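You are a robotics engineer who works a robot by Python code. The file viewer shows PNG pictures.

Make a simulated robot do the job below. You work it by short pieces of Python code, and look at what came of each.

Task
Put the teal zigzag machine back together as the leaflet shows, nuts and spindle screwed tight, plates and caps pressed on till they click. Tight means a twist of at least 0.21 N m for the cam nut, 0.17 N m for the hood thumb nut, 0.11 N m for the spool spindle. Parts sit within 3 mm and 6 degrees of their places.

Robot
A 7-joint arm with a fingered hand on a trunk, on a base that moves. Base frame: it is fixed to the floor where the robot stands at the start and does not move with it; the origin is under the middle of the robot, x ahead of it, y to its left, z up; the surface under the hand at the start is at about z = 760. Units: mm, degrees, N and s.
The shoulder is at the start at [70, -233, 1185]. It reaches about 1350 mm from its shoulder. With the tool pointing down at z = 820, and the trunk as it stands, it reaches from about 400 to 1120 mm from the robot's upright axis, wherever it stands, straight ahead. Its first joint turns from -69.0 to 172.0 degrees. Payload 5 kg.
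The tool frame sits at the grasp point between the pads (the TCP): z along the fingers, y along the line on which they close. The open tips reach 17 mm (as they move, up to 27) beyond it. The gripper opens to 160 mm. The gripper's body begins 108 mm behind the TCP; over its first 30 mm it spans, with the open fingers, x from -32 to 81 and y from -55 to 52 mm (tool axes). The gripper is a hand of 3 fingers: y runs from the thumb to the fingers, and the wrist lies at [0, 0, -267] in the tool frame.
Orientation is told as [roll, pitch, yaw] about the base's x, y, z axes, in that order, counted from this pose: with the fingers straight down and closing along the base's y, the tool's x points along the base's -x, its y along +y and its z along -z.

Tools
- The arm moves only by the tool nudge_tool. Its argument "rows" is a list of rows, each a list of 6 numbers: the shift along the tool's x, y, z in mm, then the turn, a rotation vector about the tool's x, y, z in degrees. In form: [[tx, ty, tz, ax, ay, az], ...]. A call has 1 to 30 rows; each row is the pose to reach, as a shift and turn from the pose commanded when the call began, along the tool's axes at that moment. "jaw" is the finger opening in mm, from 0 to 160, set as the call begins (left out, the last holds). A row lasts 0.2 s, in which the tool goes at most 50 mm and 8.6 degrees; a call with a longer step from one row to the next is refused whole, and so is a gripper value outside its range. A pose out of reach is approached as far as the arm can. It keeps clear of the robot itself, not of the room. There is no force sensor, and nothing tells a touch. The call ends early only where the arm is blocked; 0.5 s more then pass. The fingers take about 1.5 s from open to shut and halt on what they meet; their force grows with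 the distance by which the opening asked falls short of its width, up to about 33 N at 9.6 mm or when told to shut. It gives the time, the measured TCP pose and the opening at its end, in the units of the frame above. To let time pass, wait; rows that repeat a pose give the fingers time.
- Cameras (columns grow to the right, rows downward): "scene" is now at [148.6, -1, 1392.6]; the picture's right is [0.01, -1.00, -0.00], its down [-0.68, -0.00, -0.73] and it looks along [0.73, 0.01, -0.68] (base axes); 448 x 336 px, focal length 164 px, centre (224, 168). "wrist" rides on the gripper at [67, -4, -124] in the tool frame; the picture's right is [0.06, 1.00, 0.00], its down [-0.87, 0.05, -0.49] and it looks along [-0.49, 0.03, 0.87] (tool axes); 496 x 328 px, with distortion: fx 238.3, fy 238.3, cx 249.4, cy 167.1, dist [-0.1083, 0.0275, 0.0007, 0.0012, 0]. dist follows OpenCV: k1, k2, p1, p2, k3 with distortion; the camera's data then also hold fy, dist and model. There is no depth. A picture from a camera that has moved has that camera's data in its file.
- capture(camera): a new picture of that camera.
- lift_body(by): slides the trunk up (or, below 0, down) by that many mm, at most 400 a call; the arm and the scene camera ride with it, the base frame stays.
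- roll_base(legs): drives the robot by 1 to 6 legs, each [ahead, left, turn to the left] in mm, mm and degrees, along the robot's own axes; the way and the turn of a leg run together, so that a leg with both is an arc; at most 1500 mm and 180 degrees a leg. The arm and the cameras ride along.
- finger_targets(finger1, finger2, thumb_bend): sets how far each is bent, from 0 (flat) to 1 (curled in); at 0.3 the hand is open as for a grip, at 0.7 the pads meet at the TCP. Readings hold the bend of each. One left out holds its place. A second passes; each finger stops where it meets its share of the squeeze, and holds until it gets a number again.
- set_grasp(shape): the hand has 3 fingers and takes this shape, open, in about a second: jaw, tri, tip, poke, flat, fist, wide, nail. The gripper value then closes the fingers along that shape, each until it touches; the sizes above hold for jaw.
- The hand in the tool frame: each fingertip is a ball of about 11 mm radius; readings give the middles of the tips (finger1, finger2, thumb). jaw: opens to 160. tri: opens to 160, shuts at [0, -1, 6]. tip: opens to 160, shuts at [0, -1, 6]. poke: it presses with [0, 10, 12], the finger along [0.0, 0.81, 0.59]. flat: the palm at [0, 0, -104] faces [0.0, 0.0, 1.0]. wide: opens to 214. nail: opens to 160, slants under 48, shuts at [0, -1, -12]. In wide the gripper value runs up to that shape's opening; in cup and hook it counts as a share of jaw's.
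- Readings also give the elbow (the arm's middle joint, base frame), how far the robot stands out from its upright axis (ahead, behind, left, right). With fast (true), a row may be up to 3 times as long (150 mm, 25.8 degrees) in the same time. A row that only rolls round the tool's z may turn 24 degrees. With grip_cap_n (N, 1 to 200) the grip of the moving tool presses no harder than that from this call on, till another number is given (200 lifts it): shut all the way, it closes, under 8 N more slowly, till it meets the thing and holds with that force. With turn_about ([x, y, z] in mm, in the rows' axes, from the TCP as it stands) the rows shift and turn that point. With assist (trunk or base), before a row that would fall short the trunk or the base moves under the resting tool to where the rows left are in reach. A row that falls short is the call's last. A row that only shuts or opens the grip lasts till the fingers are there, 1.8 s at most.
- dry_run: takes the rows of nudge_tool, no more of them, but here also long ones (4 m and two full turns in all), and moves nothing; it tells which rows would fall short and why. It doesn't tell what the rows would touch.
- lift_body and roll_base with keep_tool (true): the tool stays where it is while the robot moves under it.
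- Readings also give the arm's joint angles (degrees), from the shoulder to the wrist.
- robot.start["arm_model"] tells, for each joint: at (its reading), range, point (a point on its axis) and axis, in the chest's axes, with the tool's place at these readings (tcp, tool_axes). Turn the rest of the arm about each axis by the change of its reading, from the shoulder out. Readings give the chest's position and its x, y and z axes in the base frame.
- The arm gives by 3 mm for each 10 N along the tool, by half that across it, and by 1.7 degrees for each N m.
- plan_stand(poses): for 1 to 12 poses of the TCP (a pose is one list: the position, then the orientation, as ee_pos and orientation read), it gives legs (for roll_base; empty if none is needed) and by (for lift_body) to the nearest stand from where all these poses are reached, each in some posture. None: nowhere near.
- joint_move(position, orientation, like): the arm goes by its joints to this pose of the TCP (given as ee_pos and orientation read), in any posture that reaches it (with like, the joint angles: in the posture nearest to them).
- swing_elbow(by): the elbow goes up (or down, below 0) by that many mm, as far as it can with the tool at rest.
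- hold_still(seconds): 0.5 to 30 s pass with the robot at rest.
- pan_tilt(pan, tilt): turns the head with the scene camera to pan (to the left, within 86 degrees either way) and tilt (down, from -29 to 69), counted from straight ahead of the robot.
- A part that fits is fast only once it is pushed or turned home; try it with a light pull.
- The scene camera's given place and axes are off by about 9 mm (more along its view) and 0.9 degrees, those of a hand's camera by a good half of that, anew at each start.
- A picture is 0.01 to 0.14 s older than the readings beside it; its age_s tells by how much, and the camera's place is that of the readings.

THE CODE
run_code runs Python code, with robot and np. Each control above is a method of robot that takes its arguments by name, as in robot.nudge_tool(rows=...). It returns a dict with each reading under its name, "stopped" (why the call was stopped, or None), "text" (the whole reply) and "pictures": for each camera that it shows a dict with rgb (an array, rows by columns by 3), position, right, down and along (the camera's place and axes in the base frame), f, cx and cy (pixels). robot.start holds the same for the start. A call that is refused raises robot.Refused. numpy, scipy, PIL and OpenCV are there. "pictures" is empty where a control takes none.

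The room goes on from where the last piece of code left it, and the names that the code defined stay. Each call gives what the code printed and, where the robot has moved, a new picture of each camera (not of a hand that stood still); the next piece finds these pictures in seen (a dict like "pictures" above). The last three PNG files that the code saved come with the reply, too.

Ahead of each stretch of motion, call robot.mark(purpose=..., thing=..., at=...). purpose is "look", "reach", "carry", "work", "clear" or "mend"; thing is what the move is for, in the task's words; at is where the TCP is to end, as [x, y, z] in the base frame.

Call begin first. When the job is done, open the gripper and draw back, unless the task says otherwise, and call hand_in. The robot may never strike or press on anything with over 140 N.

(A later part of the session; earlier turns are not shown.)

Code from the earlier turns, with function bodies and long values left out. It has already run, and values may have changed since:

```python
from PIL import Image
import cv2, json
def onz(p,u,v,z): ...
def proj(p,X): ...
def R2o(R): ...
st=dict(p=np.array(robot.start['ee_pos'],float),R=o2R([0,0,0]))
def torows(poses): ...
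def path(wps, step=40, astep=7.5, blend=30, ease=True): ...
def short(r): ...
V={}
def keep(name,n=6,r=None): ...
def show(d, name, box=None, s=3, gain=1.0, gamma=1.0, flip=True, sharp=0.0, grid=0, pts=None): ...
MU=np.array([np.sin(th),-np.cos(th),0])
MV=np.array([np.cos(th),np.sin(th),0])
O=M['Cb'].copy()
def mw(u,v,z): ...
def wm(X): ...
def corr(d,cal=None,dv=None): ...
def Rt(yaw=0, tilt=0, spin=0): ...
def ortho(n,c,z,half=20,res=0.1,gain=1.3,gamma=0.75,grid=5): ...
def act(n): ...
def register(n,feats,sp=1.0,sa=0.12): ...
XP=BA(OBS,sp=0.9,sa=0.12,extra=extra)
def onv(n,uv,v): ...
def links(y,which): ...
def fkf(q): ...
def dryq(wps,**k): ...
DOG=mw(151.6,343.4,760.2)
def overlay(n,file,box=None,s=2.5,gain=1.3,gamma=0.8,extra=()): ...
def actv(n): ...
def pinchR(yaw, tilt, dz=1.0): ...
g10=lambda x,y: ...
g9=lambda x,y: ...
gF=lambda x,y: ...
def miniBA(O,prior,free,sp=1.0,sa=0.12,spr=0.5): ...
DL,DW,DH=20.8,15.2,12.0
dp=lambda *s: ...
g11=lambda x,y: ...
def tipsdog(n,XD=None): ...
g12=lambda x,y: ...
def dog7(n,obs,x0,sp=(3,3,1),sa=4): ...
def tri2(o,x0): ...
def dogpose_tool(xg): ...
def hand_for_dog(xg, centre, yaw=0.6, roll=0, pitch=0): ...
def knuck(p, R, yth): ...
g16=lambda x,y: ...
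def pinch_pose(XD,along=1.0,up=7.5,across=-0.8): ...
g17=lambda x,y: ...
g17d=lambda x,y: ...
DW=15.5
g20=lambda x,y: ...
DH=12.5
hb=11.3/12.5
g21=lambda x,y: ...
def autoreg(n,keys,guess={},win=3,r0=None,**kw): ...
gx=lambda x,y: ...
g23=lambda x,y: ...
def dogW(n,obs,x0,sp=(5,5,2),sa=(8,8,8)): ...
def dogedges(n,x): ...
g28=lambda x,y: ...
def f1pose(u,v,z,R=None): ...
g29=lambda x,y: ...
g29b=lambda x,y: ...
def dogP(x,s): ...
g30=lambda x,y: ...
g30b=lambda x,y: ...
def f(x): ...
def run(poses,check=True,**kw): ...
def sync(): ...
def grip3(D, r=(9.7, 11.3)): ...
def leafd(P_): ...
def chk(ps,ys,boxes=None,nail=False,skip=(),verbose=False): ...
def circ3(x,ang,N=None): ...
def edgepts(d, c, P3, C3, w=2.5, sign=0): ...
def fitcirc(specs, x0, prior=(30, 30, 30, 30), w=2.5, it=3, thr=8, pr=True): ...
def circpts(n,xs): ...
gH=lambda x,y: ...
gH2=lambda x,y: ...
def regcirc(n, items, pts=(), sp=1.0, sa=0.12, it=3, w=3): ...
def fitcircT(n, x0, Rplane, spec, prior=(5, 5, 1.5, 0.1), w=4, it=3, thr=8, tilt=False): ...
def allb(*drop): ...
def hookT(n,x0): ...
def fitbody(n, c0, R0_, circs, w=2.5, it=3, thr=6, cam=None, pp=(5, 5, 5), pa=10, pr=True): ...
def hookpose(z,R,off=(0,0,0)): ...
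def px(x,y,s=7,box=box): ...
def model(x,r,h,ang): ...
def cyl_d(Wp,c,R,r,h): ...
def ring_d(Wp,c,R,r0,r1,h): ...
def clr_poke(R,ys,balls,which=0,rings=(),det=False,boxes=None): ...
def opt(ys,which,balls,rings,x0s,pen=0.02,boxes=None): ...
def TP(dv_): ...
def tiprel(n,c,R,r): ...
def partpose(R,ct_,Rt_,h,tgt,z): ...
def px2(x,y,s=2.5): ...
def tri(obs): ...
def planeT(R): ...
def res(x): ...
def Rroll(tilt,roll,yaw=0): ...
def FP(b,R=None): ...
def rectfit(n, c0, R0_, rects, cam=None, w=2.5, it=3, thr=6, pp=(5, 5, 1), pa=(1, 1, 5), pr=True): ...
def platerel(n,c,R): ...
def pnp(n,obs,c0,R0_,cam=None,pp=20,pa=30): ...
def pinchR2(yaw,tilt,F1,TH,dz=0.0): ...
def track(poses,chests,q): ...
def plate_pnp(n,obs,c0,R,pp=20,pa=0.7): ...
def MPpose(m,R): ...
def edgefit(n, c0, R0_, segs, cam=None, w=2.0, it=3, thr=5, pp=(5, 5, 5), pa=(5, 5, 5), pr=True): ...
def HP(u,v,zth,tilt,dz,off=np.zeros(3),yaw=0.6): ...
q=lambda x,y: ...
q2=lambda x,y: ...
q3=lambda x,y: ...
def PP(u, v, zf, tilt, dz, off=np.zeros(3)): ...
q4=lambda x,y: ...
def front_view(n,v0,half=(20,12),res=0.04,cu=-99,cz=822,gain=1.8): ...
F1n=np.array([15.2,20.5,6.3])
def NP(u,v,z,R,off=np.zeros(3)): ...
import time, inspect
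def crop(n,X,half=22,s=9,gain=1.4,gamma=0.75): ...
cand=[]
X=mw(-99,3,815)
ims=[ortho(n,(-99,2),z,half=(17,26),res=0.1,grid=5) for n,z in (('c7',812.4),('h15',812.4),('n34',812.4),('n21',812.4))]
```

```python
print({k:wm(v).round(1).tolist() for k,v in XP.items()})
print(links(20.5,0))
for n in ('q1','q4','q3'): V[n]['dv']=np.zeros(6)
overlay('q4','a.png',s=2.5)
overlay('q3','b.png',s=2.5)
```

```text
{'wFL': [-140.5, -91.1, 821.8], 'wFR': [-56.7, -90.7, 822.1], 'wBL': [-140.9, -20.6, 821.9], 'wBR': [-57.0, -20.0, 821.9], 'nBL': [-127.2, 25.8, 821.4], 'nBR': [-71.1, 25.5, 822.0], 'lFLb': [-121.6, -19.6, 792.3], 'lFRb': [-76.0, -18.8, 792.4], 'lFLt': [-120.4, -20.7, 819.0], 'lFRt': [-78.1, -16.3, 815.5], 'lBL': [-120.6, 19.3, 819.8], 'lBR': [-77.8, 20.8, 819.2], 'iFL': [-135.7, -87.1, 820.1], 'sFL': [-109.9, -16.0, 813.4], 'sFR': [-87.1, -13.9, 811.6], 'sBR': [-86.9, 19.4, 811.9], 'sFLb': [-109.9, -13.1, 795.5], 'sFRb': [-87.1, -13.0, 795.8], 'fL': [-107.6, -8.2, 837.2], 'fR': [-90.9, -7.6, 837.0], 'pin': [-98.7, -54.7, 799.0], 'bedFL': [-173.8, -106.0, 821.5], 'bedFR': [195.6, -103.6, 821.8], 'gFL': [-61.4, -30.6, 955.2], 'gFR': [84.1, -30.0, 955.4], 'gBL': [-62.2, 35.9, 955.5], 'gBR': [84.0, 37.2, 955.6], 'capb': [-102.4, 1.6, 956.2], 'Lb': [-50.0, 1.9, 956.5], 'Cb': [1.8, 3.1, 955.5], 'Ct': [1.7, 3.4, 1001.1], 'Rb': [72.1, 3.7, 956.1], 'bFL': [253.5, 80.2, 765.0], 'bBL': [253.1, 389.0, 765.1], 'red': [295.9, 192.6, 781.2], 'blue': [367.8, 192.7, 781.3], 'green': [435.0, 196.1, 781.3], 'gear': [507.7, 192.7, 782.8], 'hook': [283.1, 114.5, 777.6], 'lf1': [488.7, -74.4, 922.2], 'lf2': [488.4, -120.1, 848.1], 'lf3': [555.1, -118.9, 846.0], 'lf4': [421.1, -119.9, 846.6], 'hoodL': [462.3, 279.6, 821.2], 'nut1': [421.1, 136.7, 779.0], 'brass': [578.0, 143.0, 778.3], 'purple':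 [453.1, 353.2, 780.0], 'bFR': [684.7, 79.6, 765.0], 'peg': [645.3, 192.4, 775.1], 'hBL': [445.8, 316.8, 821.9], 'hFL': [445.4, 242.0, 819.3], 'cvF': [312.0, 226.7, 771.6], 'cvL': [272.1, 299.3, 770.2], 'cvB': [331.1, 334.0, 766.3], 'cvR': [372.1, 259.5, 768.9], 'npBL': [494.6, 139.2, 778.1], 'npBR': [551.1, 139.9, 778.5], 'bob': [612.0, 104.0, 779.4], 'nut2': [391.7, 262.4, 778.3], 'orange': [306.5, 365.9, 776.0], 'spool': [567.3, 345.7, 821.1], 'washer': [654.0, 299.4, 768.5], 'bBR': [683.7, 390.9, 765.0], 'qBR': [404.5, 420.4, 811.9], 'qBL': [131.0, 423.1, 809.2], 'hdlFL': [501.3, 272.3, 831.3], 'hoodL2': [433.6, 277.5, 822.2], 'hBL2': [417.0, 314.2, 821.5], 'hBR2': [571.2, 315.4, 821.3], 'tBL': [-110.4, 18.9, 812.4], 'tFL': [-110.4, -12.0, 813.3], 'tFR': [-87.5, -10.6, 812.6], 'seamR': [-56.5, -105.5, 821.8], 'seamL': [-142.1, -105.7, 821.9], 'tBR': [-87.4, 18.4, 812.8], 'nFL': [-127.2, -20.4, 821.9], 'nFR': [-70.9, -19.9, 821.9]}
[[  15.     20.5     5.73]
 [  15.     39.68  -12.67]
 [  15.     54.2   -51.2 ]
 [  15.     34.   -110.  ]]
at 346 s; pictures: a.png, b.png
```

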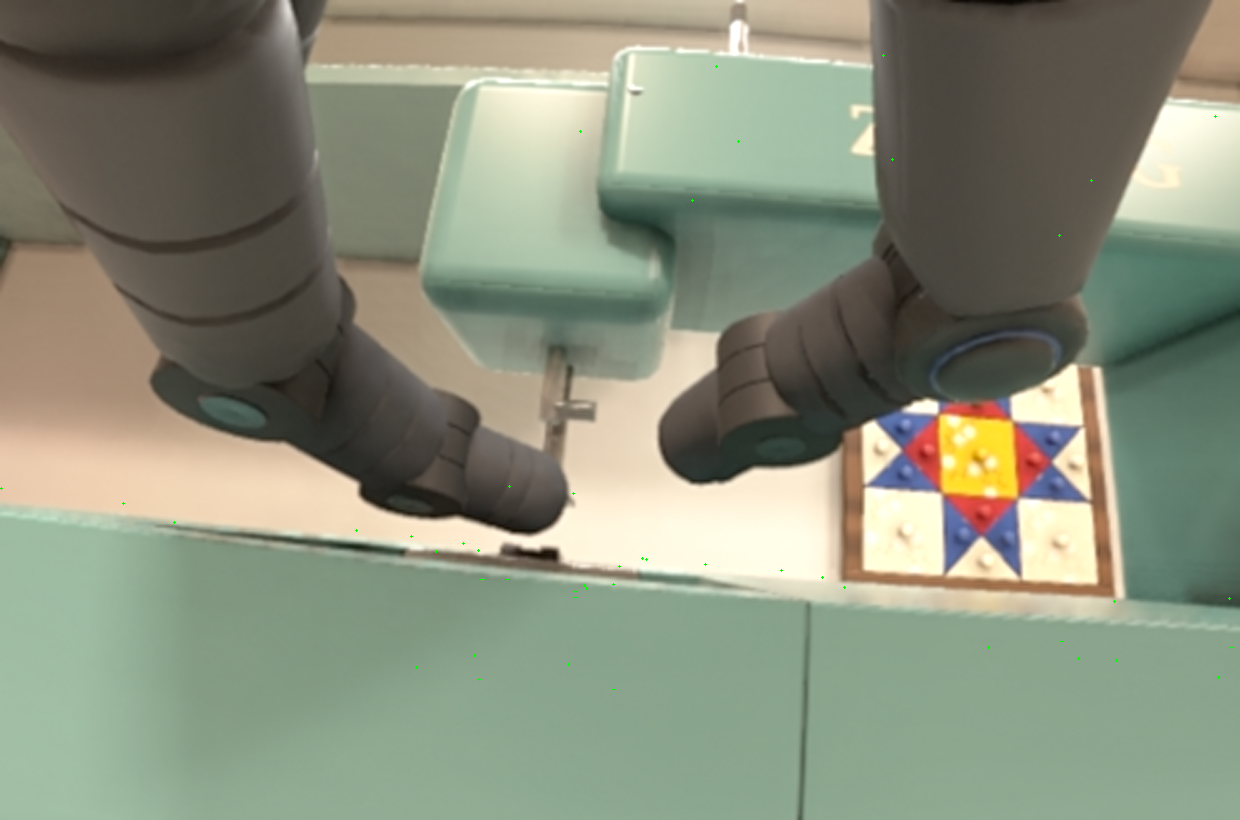

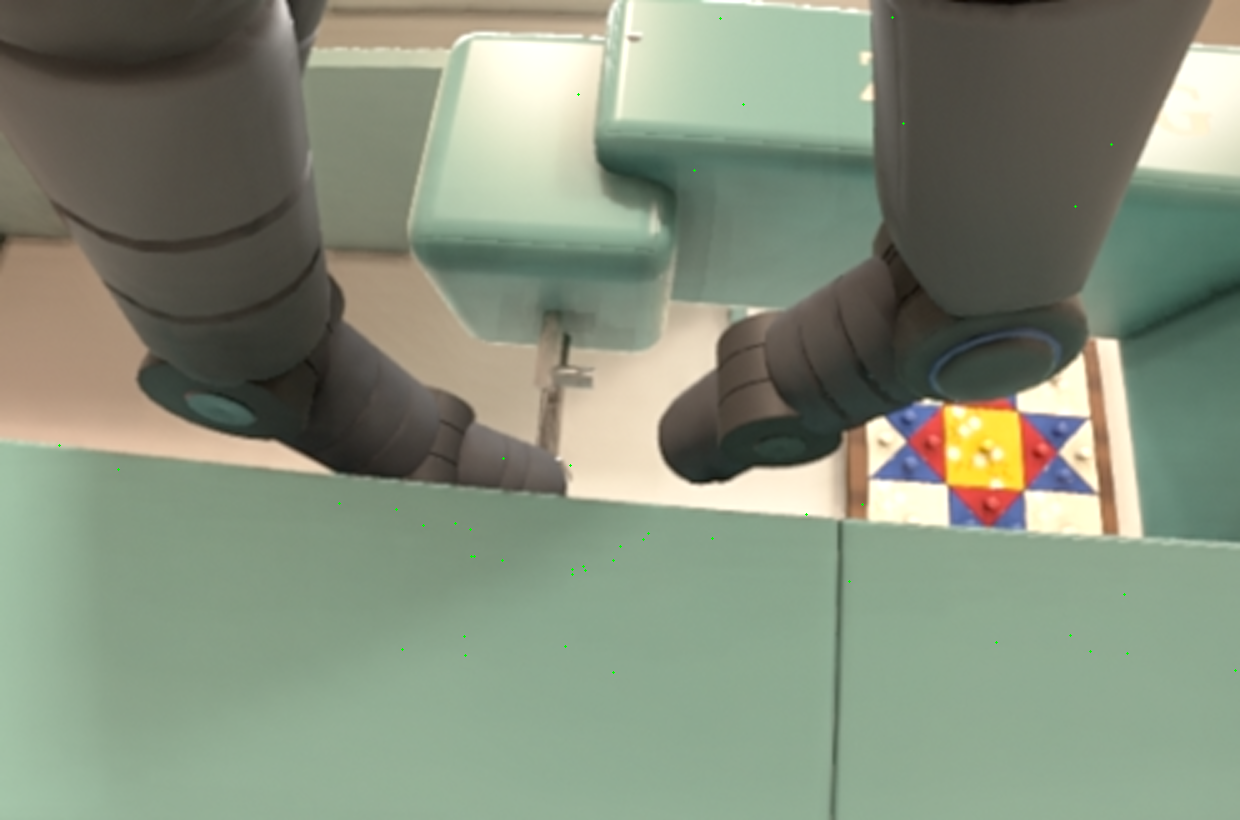

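```python
FB=(0,0,496,328)
P2=lambda x,y:px(x,y,2.5,FB)
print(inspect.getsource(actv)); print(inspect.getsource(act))
register('q4',[(XP['seamR'],P2(808,602)),(XP['qBR'],P2(1116,597)),(mw(131,420.4,812),P2(843,581)),(mw(-127,-19,821.9),P2(405,553)),(mw(-71.2,-19,821.9),P2(640,574))],sp=2,sa=0.3)
p,R=actv('q4');print(wm(p+R@F1n))
c=corr(V['q4'])
Q=[onv(c,*P2(*xy),420) for xy in [(945,487),(1018,496),(866,485),(1090,500)]]
print([wm(q).round(1) for q in Q])
register('q3',[(XP['seamR'],P2(840,521))]+[(q,P2(*xy)) for q,xy in zip(Q,[(949,479),(1022,487),(870,478),(1094,493)])]+[(onv(c,*P2(596,402),3),P2(592,369)),(onv(c,*P2(636,91),-42),P2(634,37))],sp=2,sa=0.3)
p,R=actv('q3');print(wm(p+R@F1n))
for xy in [(501,544),(560,549),(574,504)]: print(wm(onv(c,*P2(*xy),-6)))
```

```text
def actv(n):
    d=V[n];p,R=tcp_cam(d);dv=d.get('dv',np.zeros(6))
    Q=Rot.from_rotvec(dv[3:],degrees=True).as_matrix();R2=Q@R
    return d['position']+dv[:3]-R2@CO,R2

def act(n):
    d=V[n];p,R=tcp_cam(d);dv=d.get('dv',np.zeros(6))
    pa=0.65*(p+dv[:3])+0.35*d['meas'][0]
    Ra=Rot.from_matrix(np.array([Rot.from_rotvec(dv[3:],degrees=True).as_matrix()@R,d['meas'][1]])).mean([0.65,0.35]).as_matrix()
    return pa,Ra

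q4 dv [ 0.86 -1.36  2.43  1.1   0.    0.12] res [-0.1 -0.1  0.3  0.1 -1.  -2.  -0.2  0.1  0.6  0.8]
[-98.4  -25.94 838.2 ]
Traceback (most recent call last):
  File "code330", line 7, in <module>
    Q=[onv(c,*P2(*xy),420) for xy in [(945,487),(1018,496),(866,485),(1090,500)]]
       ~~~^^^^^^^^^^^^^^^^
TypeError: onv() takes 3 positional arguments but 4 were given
at 346 s; pictures: none, as the robot has not moved
```

```python
def onV(c,uv,v0):
    r=onz(c,*uv,700)-c['position'];r/=np.linalg.norm(r)
    if r@c['along']<0:r=-r
    t=(v0-wm(c['position'])[1])/(r@MV);return c['position']+t*r
Q=[onV(c,P2(*xy),420) for xy in [(945,487),(1018,496),(866,485),(1090,500)]]
print([wm(q).round(1) for q in Q])
register('q3',[(XP['seamR'],P2(840,521))]+[(q,P2(*xy)) for q,xy in zip(Q,[(949,479),(1022,487),(870,478),(1094,493)])]+[(onV(c,P2(596,402),3),P2(592,369)),(onV(c,P2(636,91),-42),P2(634,37))],sp=2,sa=0.3)
p,R=actv('q3');print(wm(p+R@F1n))
b_=(230,70,330,160)
for xy in [(348,495),(420,500),(460,520),(505,510),(574,515),(640,345)]: print(wm(onV(c,px(*xy,10,b_),-6)))
print(V['q3']['meas'][0],V['q4']['meas'][0])
```

```text
[array([233.3, 420. , 911.8]), array([309.8, 420. , 906.5]), array([152.5, 420. , 909.5]), array([387.8, 420. , 906.1])]
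q3 dv [ 0.69 -1.59  1.49  1.02 -0.06 -0.06] res [ 0.  -0.   0.3 -0.1 -0.1 -0.6  0.7  0.3 -0.4  0.2 -0.2  0.1 -0.   0. ]
[-97.6  -15.21 831.68]
[-106.78   -6.    826.2 ]
[-102.06   -6.    826.25]
[-99.34  -6.   825.19]
[-96.49  -6.   826.05]
[-92.01  -6.   826.08]
[-88.71  -6.   837.23]
[476.1 380.4 847.8] [467.6 377.9 854.4]
at 346 s; pictures: none, as the robot has not moved
```

```python
print(wm(np.array([-255,97,0.])),wm(np.array([-57,131,0.])))
def po(p,R): return list(np.round(p,1))+list(np.round(R2o(R),1))
PS=[po(mw(322,282,772),Rt(30,8)),po(*PP(-120.5,-12,834,50,0)),po(mw(-99,-55,828),Rt(0,14))]
print(robot.plan_stand(poses=PS)['text'])
PS2=PS+[po(mw(567,346,810),Rt(0,0)),po(mw(654,299,770),Rt(0,0)),po(mw(307,366,772),Rt(0,0))]
print(robot.plan_stand(poses=PS2)['text'])
X=mw(322,282,775)
cand=[]
for n,d in V.items():
    if 'f32' not in d: continue
    try:c=corr(d)
    except Exception as e: continue
    uv=proj(c,X)[0];dist=np.linalg.norm(X-c['position'])
    if (X-c['position'])@c['along']>0.6*dist and dist<420 and 20<uv[0]<476 and 15<uv[1]<313:
        el=np.degrees(np.arcsin((wm(c['position'])[2]-775)/dist));cand.append((n,int(dist),int(el),'dv' in d))
print(cand)
```

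```text
[  15.22 -795.86    0.  ] [  31.18 -595.6     0.  ]
legs: [[225.0, 0.0, 0.0]]
by: -100.0
legs: [[375.0, -75.0, 0.0]]
by: 0.0
[('b1', 322, 68, True), ('c1', 299, 35, True), ('c2', 259, 26, False), ('c3', 258, 25, False), ('c4', 272, 30, False), ('d5', 176, 56, False), ('d6', 244, 49, False), ('d10', 269, 32, False), ('d11', 261, 30, False), ('n6', 250, 32, False), ('h1', 330, 38, True), ('h2', 291, 27, True), ('h3', 278, 22, False), ('h4', 278, 22, False), ('h5', 277, 21, False), ('h6', 253, 23, False), ('h7', 252, 23, False), ('h8', 259, 28, False), ('h9', 276, 37, False), ('p1', 350, 27, True), ('p2', 336, 22, False), ('p3', 330, 21, False), ('p4', 328, 20, False), ('p6', 332, 21, False), ('p7', 334, 22, False), ('p8', 341, 38, False)]
at 346 s; pictures: scene, wrist
```

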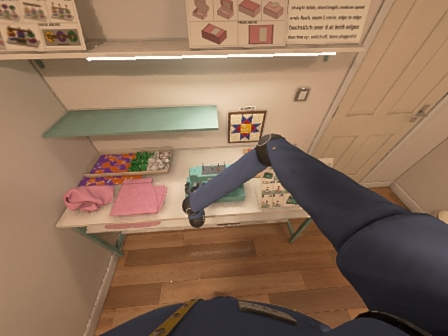

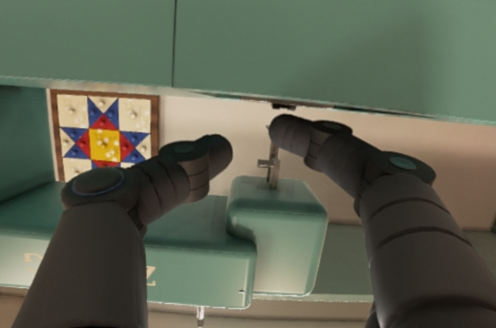

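```python
X=mw(322,281,775)
ims=[crop(n,X,half=30,gain=1.05,gamma=1.0) for n in ['b1','c1','c3','d5','d6','d11','n6','h2','h5','h7','h9','p8']]
Image.fromarray(np.vstack([np.hstack(ims[i*4:i*4+4]) for i in range(3)])).save('a.png')
show(V['d5'],'b.png',None,2.5,gain=1.0)
```

```text
at 346 s; pictures: a.png, b.png
```

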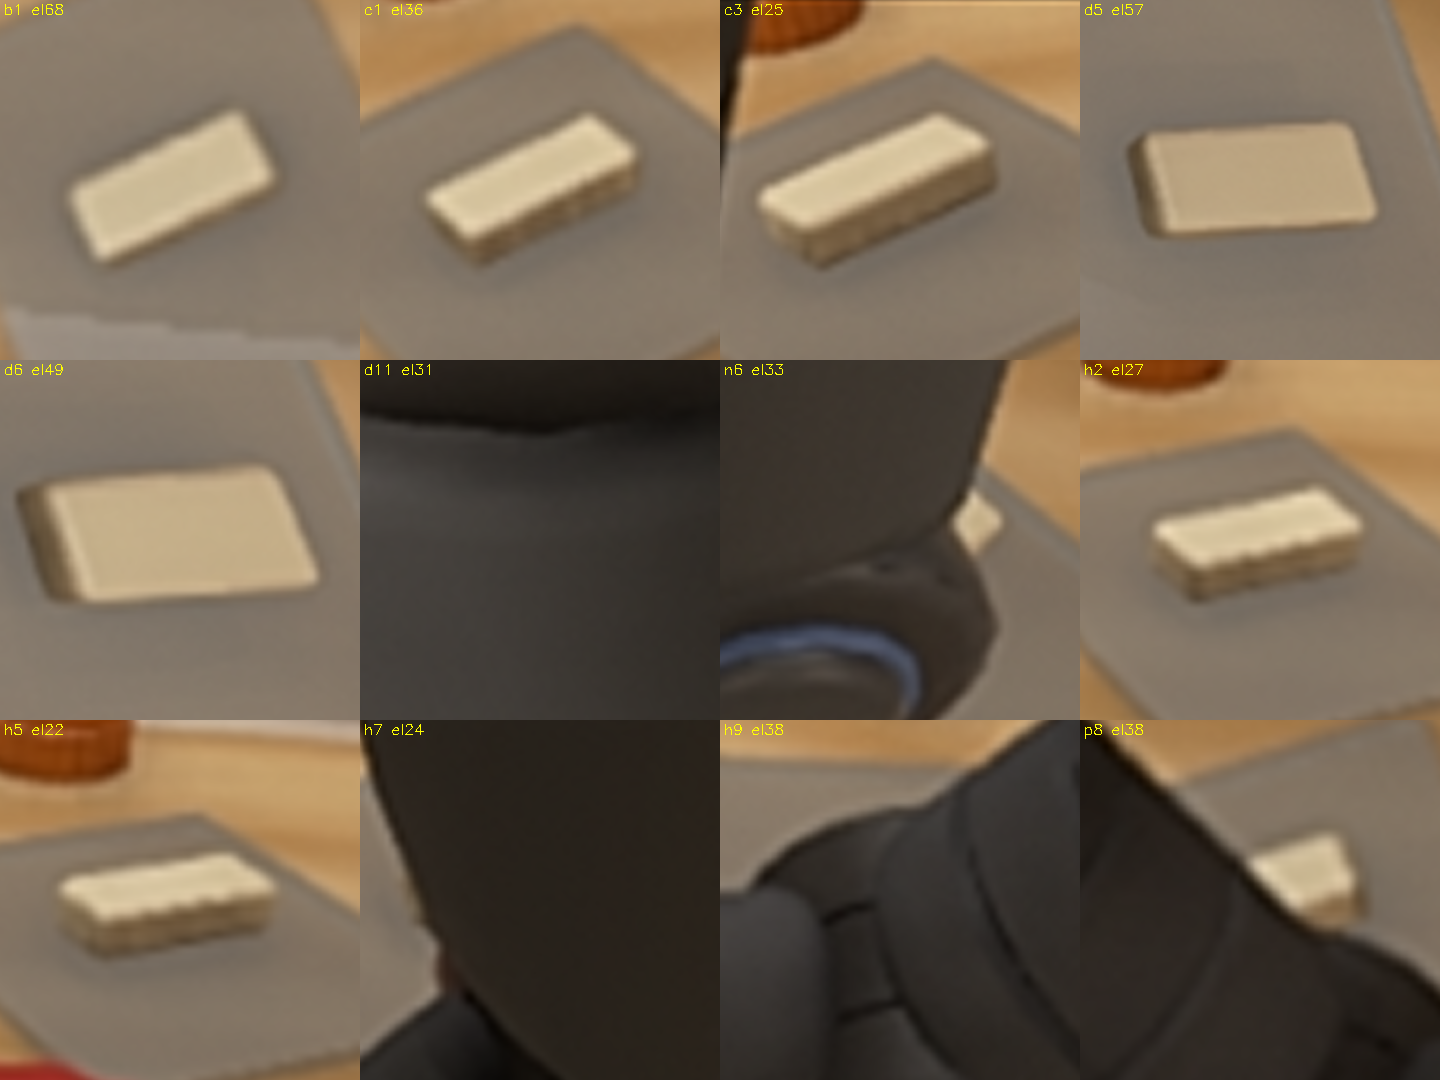

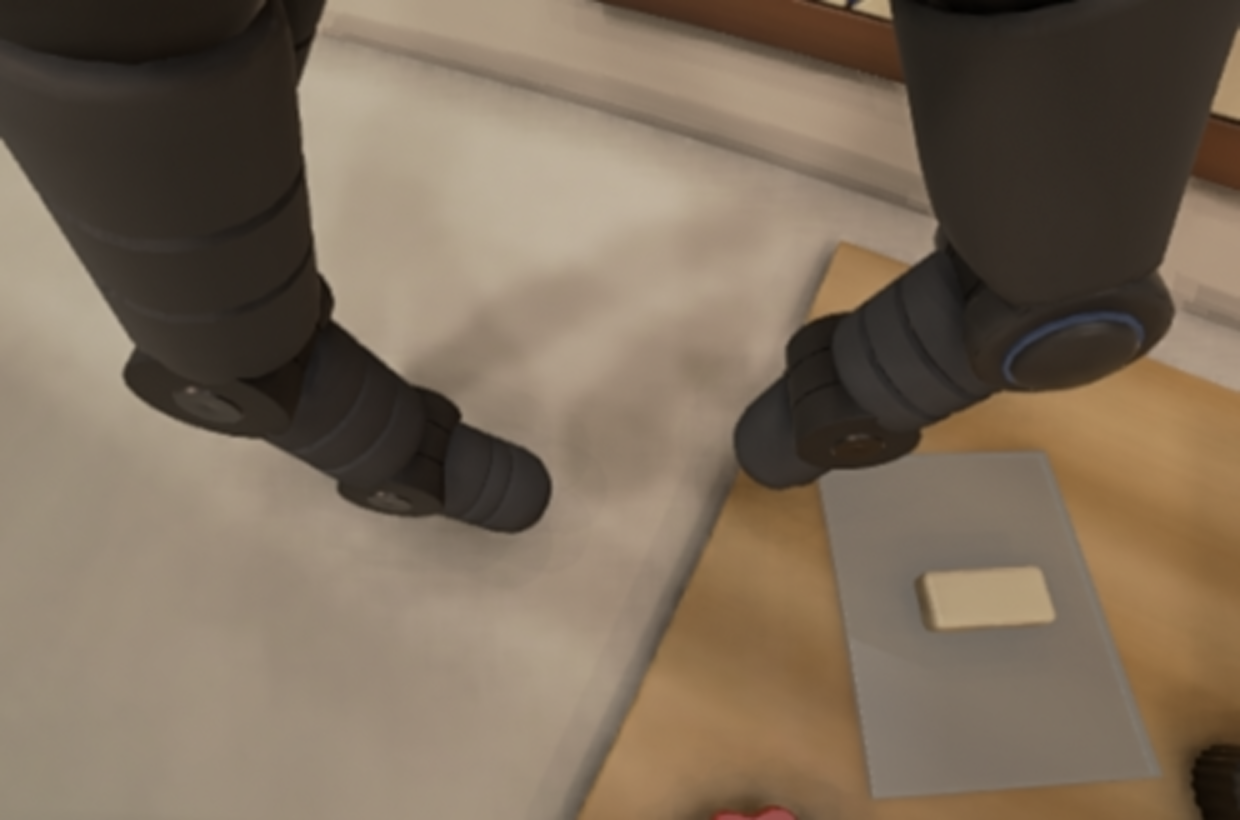

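```python
for n in ('b1','c1','d5','h2'):
    pass
ims=[ortho(n,(322,281),770.8,half=60,res=0.25,gain=1.1,gamma=1.0,grid=10) for n in ('b1','c1','d5','h2','h5','d6')]
Image.fromarray(np.vstack([np.hstack(ims[:3]),np.hstack(ims[3:])])).save('a.png')
```

```text
at 346 s; pictures: a.png
```

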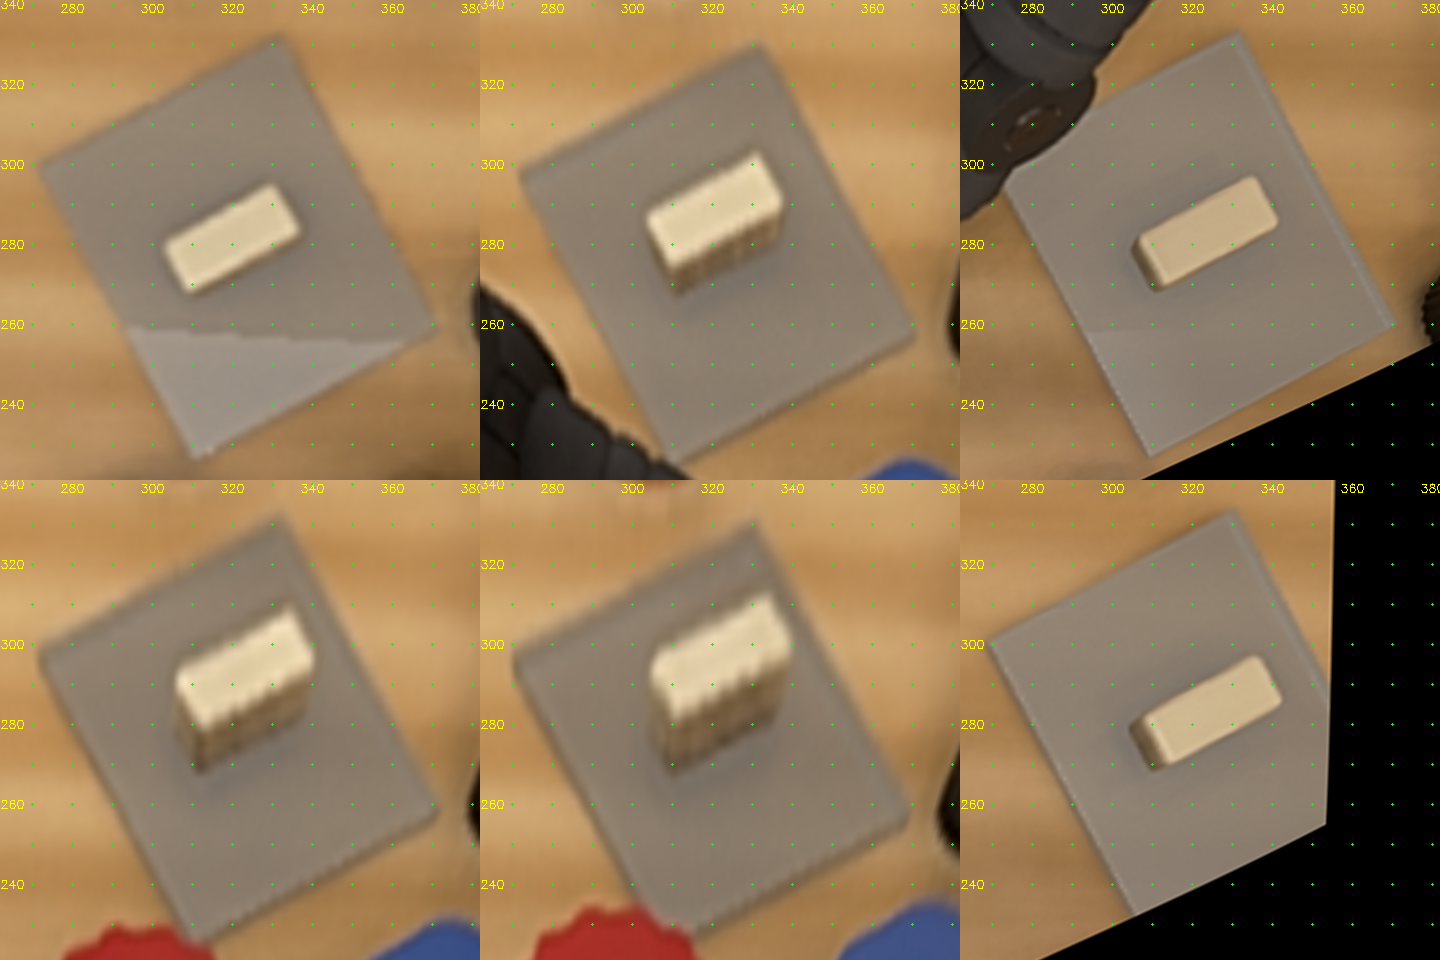

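```python
def vview(n,v0,u0=-99.3,z0=824,hu=14,hz=6,res=0.025):
    d=V[n];us=np.arange(-hu,hu,res)+u0;zs=z0-np.arange(-hz,hz,res);U,Z=np.meshgrid(us,zs)
    X=O+U[...,None]*MU+v0*MV+Z[...,None]*np.array([0,0,1.]);uv=proj(corr(d),X.reshape(-1,3)).reshape(U.shape+(2,)).astype(np.float32)
    im=cv2.remap(d['f32'],uv[...,0],uv[...,1],cv2.INTER_LANCZOS4);im=np.ascontiguousarray(np.clip(im*1.1,0,255).astype(np.uint8))
    for u in np.arange(np.ceil(us[0]),us[-1]):
        for z in np.arange(np.ceil(zs[-1]),zs[0]):
            x,y=int((u-us[0])/res),int((zs[0]-z)/res);cv2.circle(im,(x,y),1,(0,255,0),-1)
            if x<1/res: cv2.putText(im,'%g'%z,(0,y+4),0,0.4,(255,0,0),1)
        if u%2==0: cv2.putText(im,'%g'%u,(int((u-us[0])/res)-14,12),0,0.4,(255,0,0),1)
    return im
# transfer features q4 -> q1 by template matching
def match(na,nb,uv,r=7,s=8):
    A=cv2.cvtColor(V[na]['f32'],cv2.COLOR_RGB2GRAY);B=cv2.cvtColor(V[nb]['f32'],cv2.COLOR_RGB2GRAY)
    T=cv2.getRectSubPix(A,(2*r+1,2*r+1),tuple(map(float,uv)));W=cv2.getRectSubPix(B,(2*(r+s)+1,2*(r+s)+1),tuple(map(float,uv)))
    T=cv2.resize(T,None,fx=8,fy=8,interpolation=cv2.INTER_CUBIC);W=cv2.resize(W,None,fx=8,fy=8,interpolation=cv2.INTER_CUBIC)
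    m=cv2.matchTemplate(W,T,cv2.TM_CCOEFF_NORMED);j,i=np.unravel_index(m.argmax(),m.shape);return np.array(uv)+[i/8-s,j/8-s],m.max()
c=corr(V['q4']);F=[]
for xy,v0 in [((808,602),-105.5),((945,487),420),((1018,496),420),((1090,500),420),((585,410),3),((636,91),-42),((861,112),-42),((738,45),2),((1160,165),-42),((556,350),8),((660,372),35)]:
    uv=P2(*xy);uv2,sc=match('q4','q1',uv);F.append((onV(c,uv,v0),uv2));print(xy,uv2-uv,round(float(sc),3))
register('q1',F,sp=3,sa=1)
Image.fromarray(np.vstack([vview('q1',-6),vview('q4',-6)])).save('a.png')
```

```text
(808, 602) [5.75 7.5 ] 0.968
(945, 487) [-0.62  0.38] 0.995
(1018, 496) [-0.62  0.38] 0.995
(1090, 500) [-0.75  0.38] 0.996
(585, 410) [-0.5   2.25] 0.952
(636, 91) [-0.38  3.38] 0.958
(861, 112) [-0.12  3.12] 0.974
(738, 45) [-0.5  3. ] 0.883
(1160, 165) [-1.62  3.62] 0.977
(556, 350) [-0.12  2.  ] 0.987
(660, 372) [-1.    2.12] 0.998
q1 dv [-0.48 -1.47  2.23  0.58  0.16  0.46] res [-0.7 -0.1 -0.5  0.3 -0.6  0.  -0.7 -0.2  0.9  1.   0.4 -0.1  0.  -0.  -0.3 -0.4  0.6 -1.   0.2  1.1  1.   0.5]
at 346 s; pictures: a.png
```

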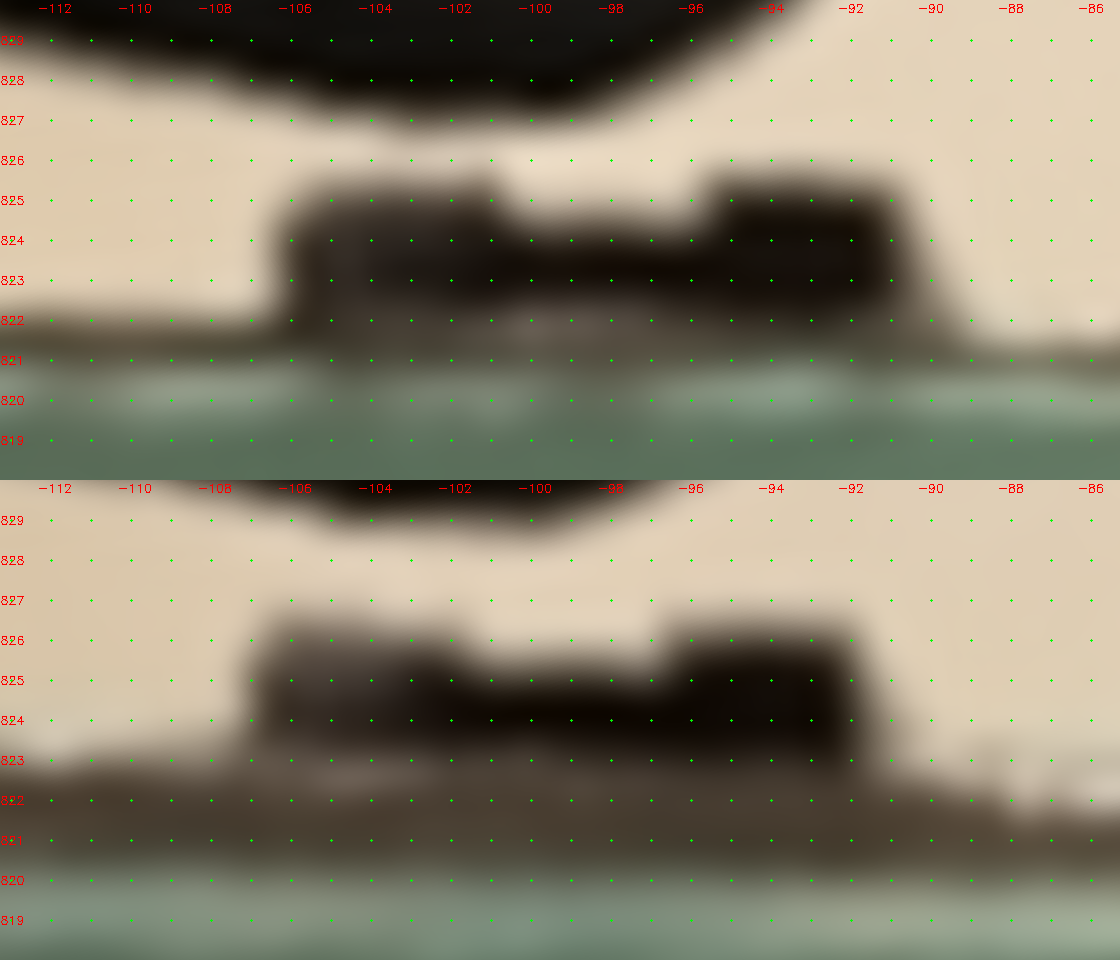

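```python
hd=np.radians(10.0);FW=np.array([np.cos(hd),np.sin(hd),0]);LF=np.array([-np.sin(hd),np.cos(hd),0])
TG={'cover':(mw(321,280,771),Rt(-62,7)),'well':(mw(-99,-42,829),Rt(0,20)),'well25':(mw(-99,-50,829),Rt(0,28)),'post':(mw(2,3,965),Rt(0,0)),'gear':(mw(508,193,772),Rt(0,0)),'yellow':(mw(578,195,772),Rt(0,0)),
'washer':(mw(654,299,768),Rt(0,0)),'spool':(mw(567,346,805),Rt(0,0)),'purple':(mw(454,353,775),Rt(0,0)),'orange':(mw(307,366,770),Rt(0,0)),'hood':(mw(494,278,822),Rt(0,0)),'spindle':(mw(657,119,770),Rt(0,0)),'spooltop':(mw(144,4,1100),Rt(0,0))}
for f,l in ((200,0),(260,-40),(300,-75),(300,-150)):
    sh=f*FW+l*LF;out=[]
    for k,(p,R) in TG.items():
        r=robot.plan_stand(poses=[po(p-sh,R)]);out.append((k,r['legs'],r['by']) if (r['legs'] or r['by']) else k)
    print(f,l,wm(np.array([-255,97,0])+sh).round(),out)
```

```text
200 0 [  30. -596.    0.] [('cover', [[75.0, 0.0, 0.0]], 0.0), 'well', 'well25', 'post', ('gear', [], -100.0), ('yellow', [[75.0, 0.0, 0.0]], 0.0), ('washer', [[150.0, 0.0, 0.0]], -100.0), ('spool', [[150.0, 0.0, 0.0]], -100.0), ('purple', [[150.0, 0.0, 0.0]], -100.0), ('orange', [[150.0, 0.0, 0.0]], -100.0), ('hood', [[75.0, -75.0, 0.0]], 0.0), ('spindle', [], -100.0), 'spooltop']
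260 -40 [  75. -540.    0.] ['cover', 'well', 'well25', 'post', 'gear', 'yellow', ('washer', [[75.0, 0.0, 0.0]], -100.0), ('spool', [[75.0, 0.0, 0.0]], -100.0), ('purple', [[75.0, 0.0, 0.0]], -100.0), ('orange', [[75.0, 0.0, 0.0]], -100.0), ('hood', [], -100.0), 'spindle', 'spooltop']
300 -75 [ 113. -502.    0.] ['cover', 'well', 'well25', 'post', 'gear', 'yellow', ('washer', [[75.0, 0.0, 0.0]], 0.0), ('spool', [[75.0, 0.0, 0.0]], 0.0), ('purple', [[75.0, 0.0, 0.0]], 0.0), ('orange', [[75.0, 0.0, 0.0]], 0.0), 'hood', 'spindle', 'spooltop']
300 -150 [ 187. -508.    0.] ['cover', 'well', 'well25', 'post', 'gear', 'yellow', ('washer', [], -100.0), ('spool', [[75.0, 0.0, 0.0]], 0.0), ('purple', [[75.0, 0.0, 0.0]], 0.0), ('orange', [], -200.0), 'hood', 'spindle', 'spooltop']
at 346 s; pictures: scene, wrist
```

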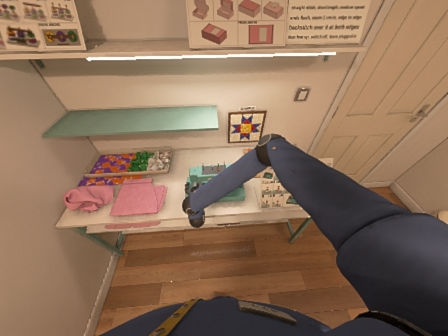

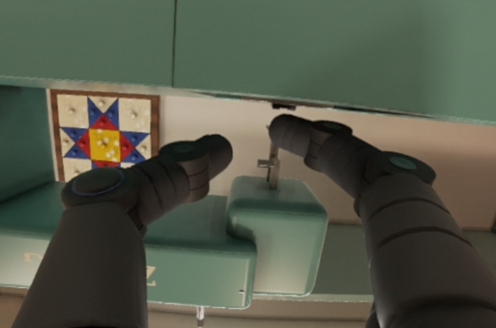

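```python
def drychain(ps):
    return robot.dry_run(rows=torows(ps))['text'].split('\n')[0][:260]
pre=[(mw(-85,-60,875),Rt(0,55)),(mw(-60,-110,920),Rt(0,25)),(mw(60,-150,1030),Rt(-15,8))]
for f,l in ((200,0),(230,-30),(260,-40),(300,-60)):
    sh=f*FW+l*LF
    post=[(mw(280,220,900),Rt(-50,7)),(mw(321,280,830),Rt(-62,7)),(mw(321,280,765),Rt(-62,7)),(mw(310,250,900),Rt(-50,7)),(mw(200,60,1030),Rt(-20,8)),(mw(175,-90,1025),Rt(0,10)),(mw(-30,-120,930),Rt(0,15)),(mw(-99,-70,860),Rt(0,19)),(mw(-99,-42,829),Rt(0,20)),(mw(-99,-50,829),Rt(0,30)),(mw(-99,-60,829),Rt(0,35))]
    print(f,l,drychain(pre+[(p-sh,R) for p,R in post]))
```

```text
200 0 every row is in reach
230 -30 every row is in reach
260 -40 every row is in reach
300 -60 would fall short: row 9, 14 (row 9: joint 4 at its end (1 is at the shoulder); short by 15.0 mm and 2.0 degrees; another posture of the arm reaches the last pose; with assist the robot looks for a place from which the rows are in reach)
at 346 s; pictures: scene, wrist
```

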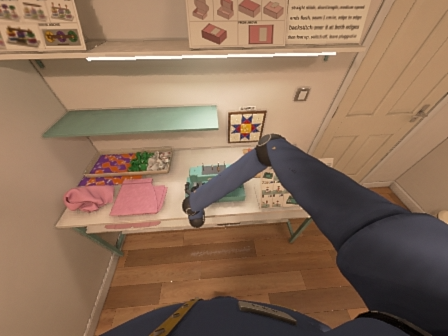

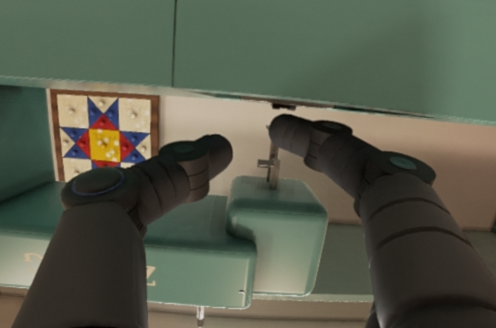

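```python
for f,l in ((260,-40),(270,-100),(280,-150)):
    sh=f*FW+l*LF
    for k in ('washer','spool','purple','orange','hood','well25'):
        p,R=TG[k];print(f,l,k,drychain(pre+[(mw(280,120,1000)-sh,Rt(0,0)),(p+[0,0,60]-sh,R),(p-[0,0,3]-sh,R)])[:200])
```

```text
260 -40 washer every row is in reach
260 -40 spool every row is in reach
260 -40 purple every row is in reach
260 -40 orange every row is in reach
260 -40 hood every row is in reach
260 -40 well25 every row is in reach
270 -100 washer every row is in reach
270 -100 spool every row is in reach
270 -100 purple every row is in reach
270 -100 orange every row is in reach
270 -100 hood every row is in reach
270 -100 well25 every row is in reach
280 -150 washer every row is in reach
280 -150 spool every row is in reach
280 -150 purple every row is in reach
280 -150 orange every row is in reach
280 -150 hood every row is in reach
280 -150 well25 would fall short: row 5 (row 5: joint 2, 5 at its end (1 is at the shoulder); short by 9.0 mm and 1.0 degrees; another posture of the arm reaches the last pose; with assist the robot looks for a place
at 346 s; pictures: scene, wrist
```

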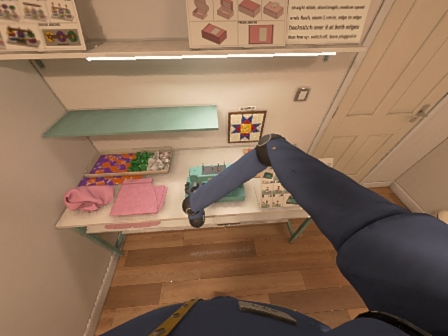

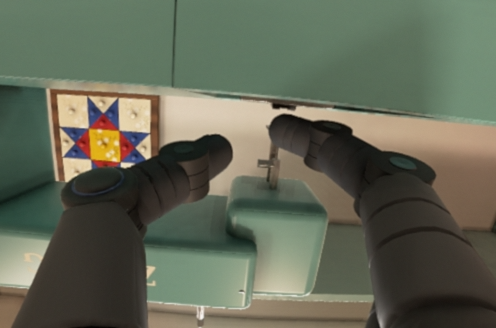

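```python
robot.mark(purpose='clear',thing='feed dog',at=list(mw(-60,-110,920)))
wps=[NP(-99.3,-36,842,Rt(0,71,1)),NP(-99.3,-43,850,Rt(0,66,0))]
ps=path(wps,step=12,astep=5,blend=8);chk(ps,(20.5,74,21.5))
run(ps);keep('q5')
show(V['q5'],'a.png',None,2.5,gain=1.3,gamma=0.8)
uv=proj(corr(V['q5']),mw(-99,-8,818))[0]
show(V['q5'],'b.png',(uv[0]-45,uv[1]-35,uv[0]+45,uv[1]+35),12,gain=1.8,gamma=0.75,sharp=0.8)
```

```text
3 rows [(7.8, 'head', 'th0', 2), (13.4, 'foot', 'f10', 0), (19.4, 'ledL', 'f11', 0), (20.6, 'bedL', 'f11', 0), (21.3, 'arm', 'th1', 2), (21.4, 'dogin', 'f10', 0), (21.5, 'ledNL', 'f10', 0)]
t=347.2 pos=[452.8, 373.4, 867.0] ori=[0.5, -66.3, 13.8] w=29.7 stop=None err [ 1.08 -0.77  0.55] [ 0.27 -0.24 -0.04]
at 347 s; pictures: scene, wrist, a.png, b.png
```

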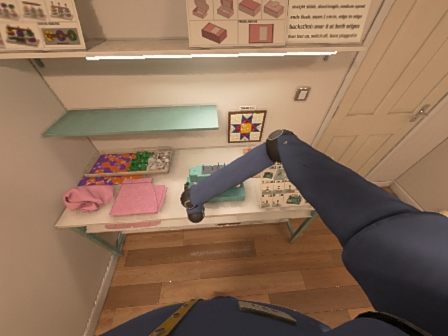

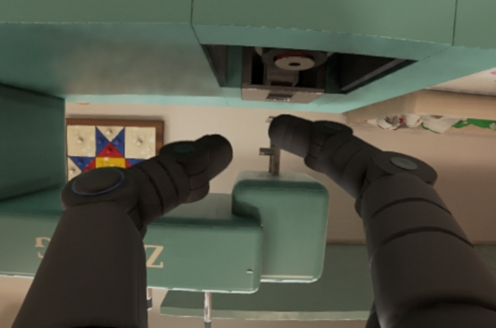

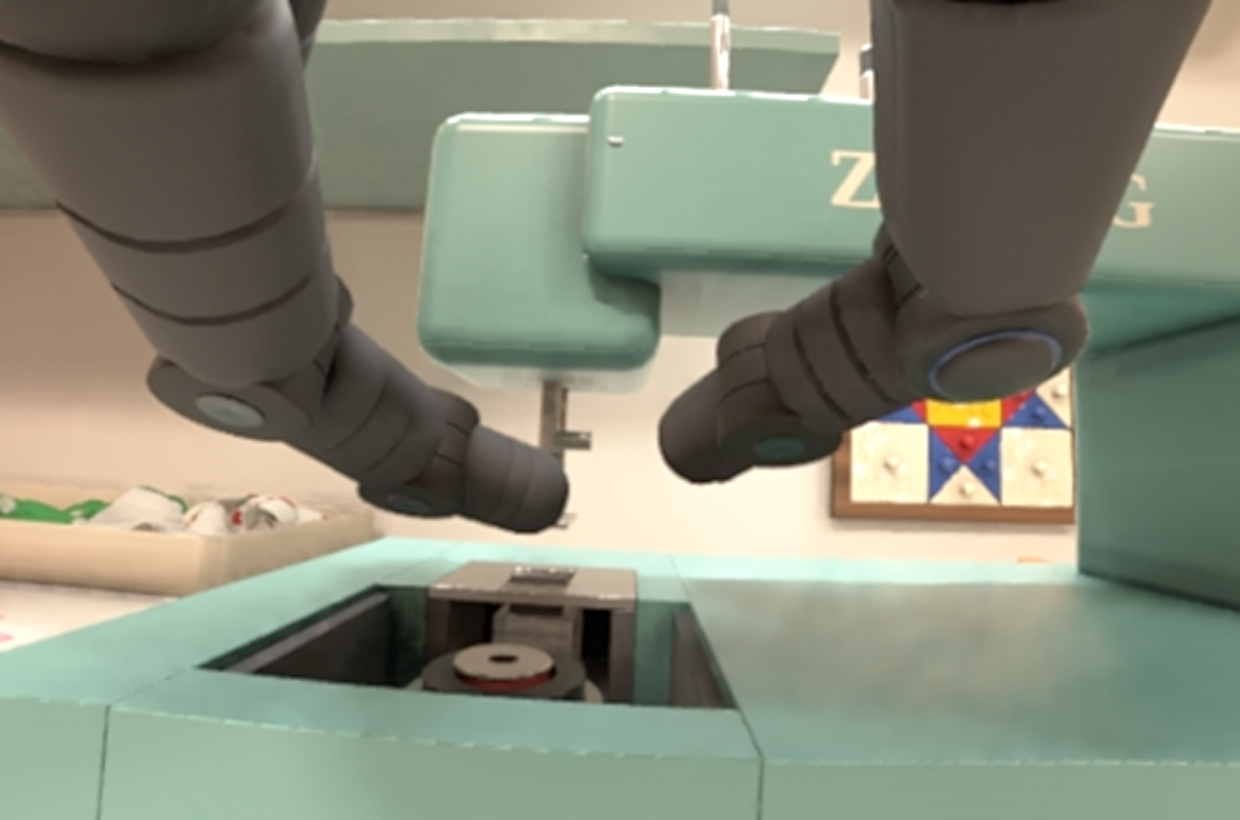

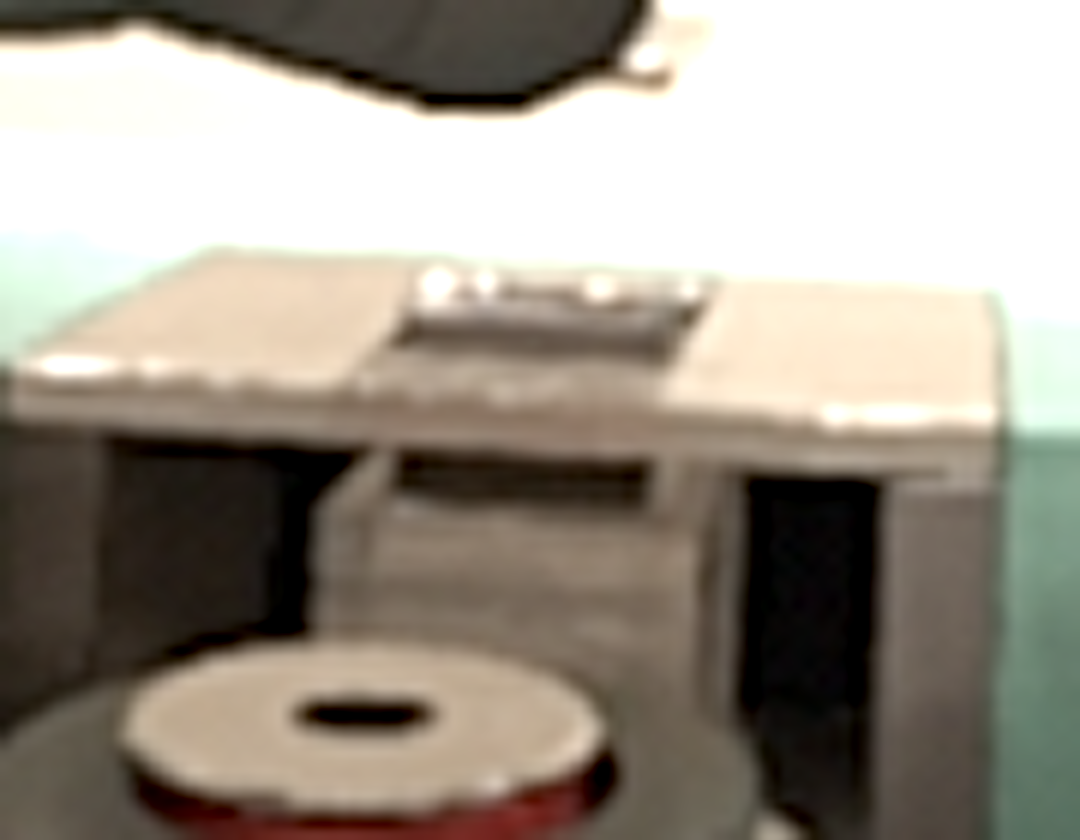

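```python
robot.mark(purpose='reach',thing='cover plate',at=list(mw(321,280,825)))
wps=[(mw(-70,-85,890),Rt(0,48)),(mw(-20,-130,950),Rt(-5,25)),(mw(185,-146,1050),Rt(-25,8))]
ps=path(wps,step=42,astep=7.5,blend=40);chk(ps,(20.5,74,21.5))
print(dryq(wps))
```

```text
12 rows [(9.3, 'head', 'f20', 0), (20.4, 'arm', 'th0', 0), (35.7, 'bedF', 'f11', 0), (35.8, 'bedR', 'th0', 0), (36.1, 'ledF', 'f11', 0), (37.4, 'ledL', 'f11', 0), (37.7, 'bedL', 'f11', 0)]
ok
at 347 s; pictures: scene, wrist
```

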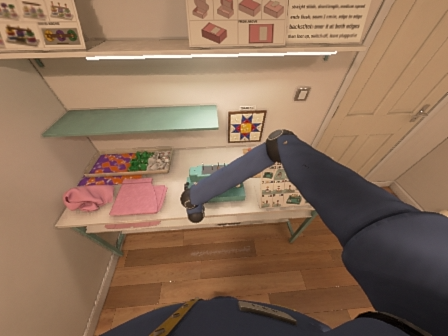

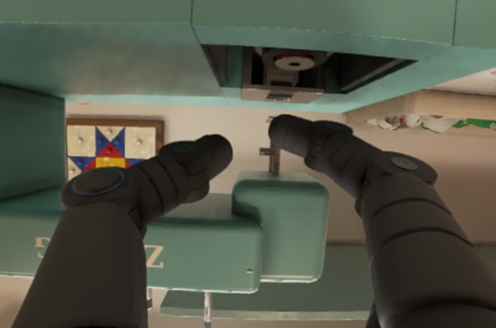

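```python
wps=[(mw(-70,-95,888),Rt(0,50)),(mw(-20,-135,950),Rt(-5,25)),(mw(185,-146,1050),Rt(-25,8))]
ps=path(wps,step=42,astep=7.5,blend=40);chk(ps,(20.5,74,21.5))
run(ps)
r=robot.set_grasp(shape='nail');st['r']=r;print(short(r),r['fingertips'])
r=robot.roll_base(legs=[[260,-40,0]]);st['r']=r;print(r['text'])
sync();print(wm(st['p']))
keep('r1');show(V['r1'],'a.png',None,2.5)
```

```text
12 rows [(11.2, 'head', 'f20', 0), (22.0, 'arm', 'th0', 0), (34.4, 'bedF', 'f11', 0), (35.2, 'ledF', 'f11', 0), (36.0, 'bedR', 'th0', 0), (37.7, 'ledL', 'f11', 0), (37.9, 'bedL', 'f11', 0)]
t=350.4 pos=[414.3, 92.4, 1049.3] ori=[0.2, -7.9, -10.9] w=29.7 stop=None err [-2.36 -0.6  -0.7 ] [ 0.21  0.06 -0.17]
t=351.3 pos=[414.5, 92.1, 1049.2] ori=[0.1, -7.9, -11.0] w=160.0 stop=None [[15.5, 88.5, 7.4], [-15.4, 90.2, 5.8], [-0.5, -89.2, 6.1]]
time_s: 354.1
ee_pos: [677.9, 94.2, 1048.4]
orientation: [0.1, -8.0, -10.9]
gripper_width: 159.5
shape: nail
bend: [0.3, 0.3, 0.3]
fingertips: [[15.6, 89.6, 6.6], [-15.3, 90.8, 7.2], [-0.6, -92.2, 4.6]]
joint angles: [100.2, 31.4, -113.3, 119.8, -72.7, -9.1, 107.5]
elbow: [644.7, -291.0, 1555.9]
trunk travel left (down, up): [-871.0, 69.0]
robot x, y, heading: [10.8, 98.6, 9.7]
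stands out: [724.0, 280.0, 280.0, 592.0]
chest position: [11.2, 96.3, 1481.6]
chest axes: [[0.9852, 0.1713, -0.0051], [-0.1712, 0.9852, 0.0033], [0.0056, -0.0024, 1.0]]
head pan, tilt: [0.0, 47.9]
sync [-0.6  0.4 -0.4] [0.1 0.  0.2]
[ 247.78  106.95 1047.97]
at 354 s; pictures: scene, wrist, a.png
```

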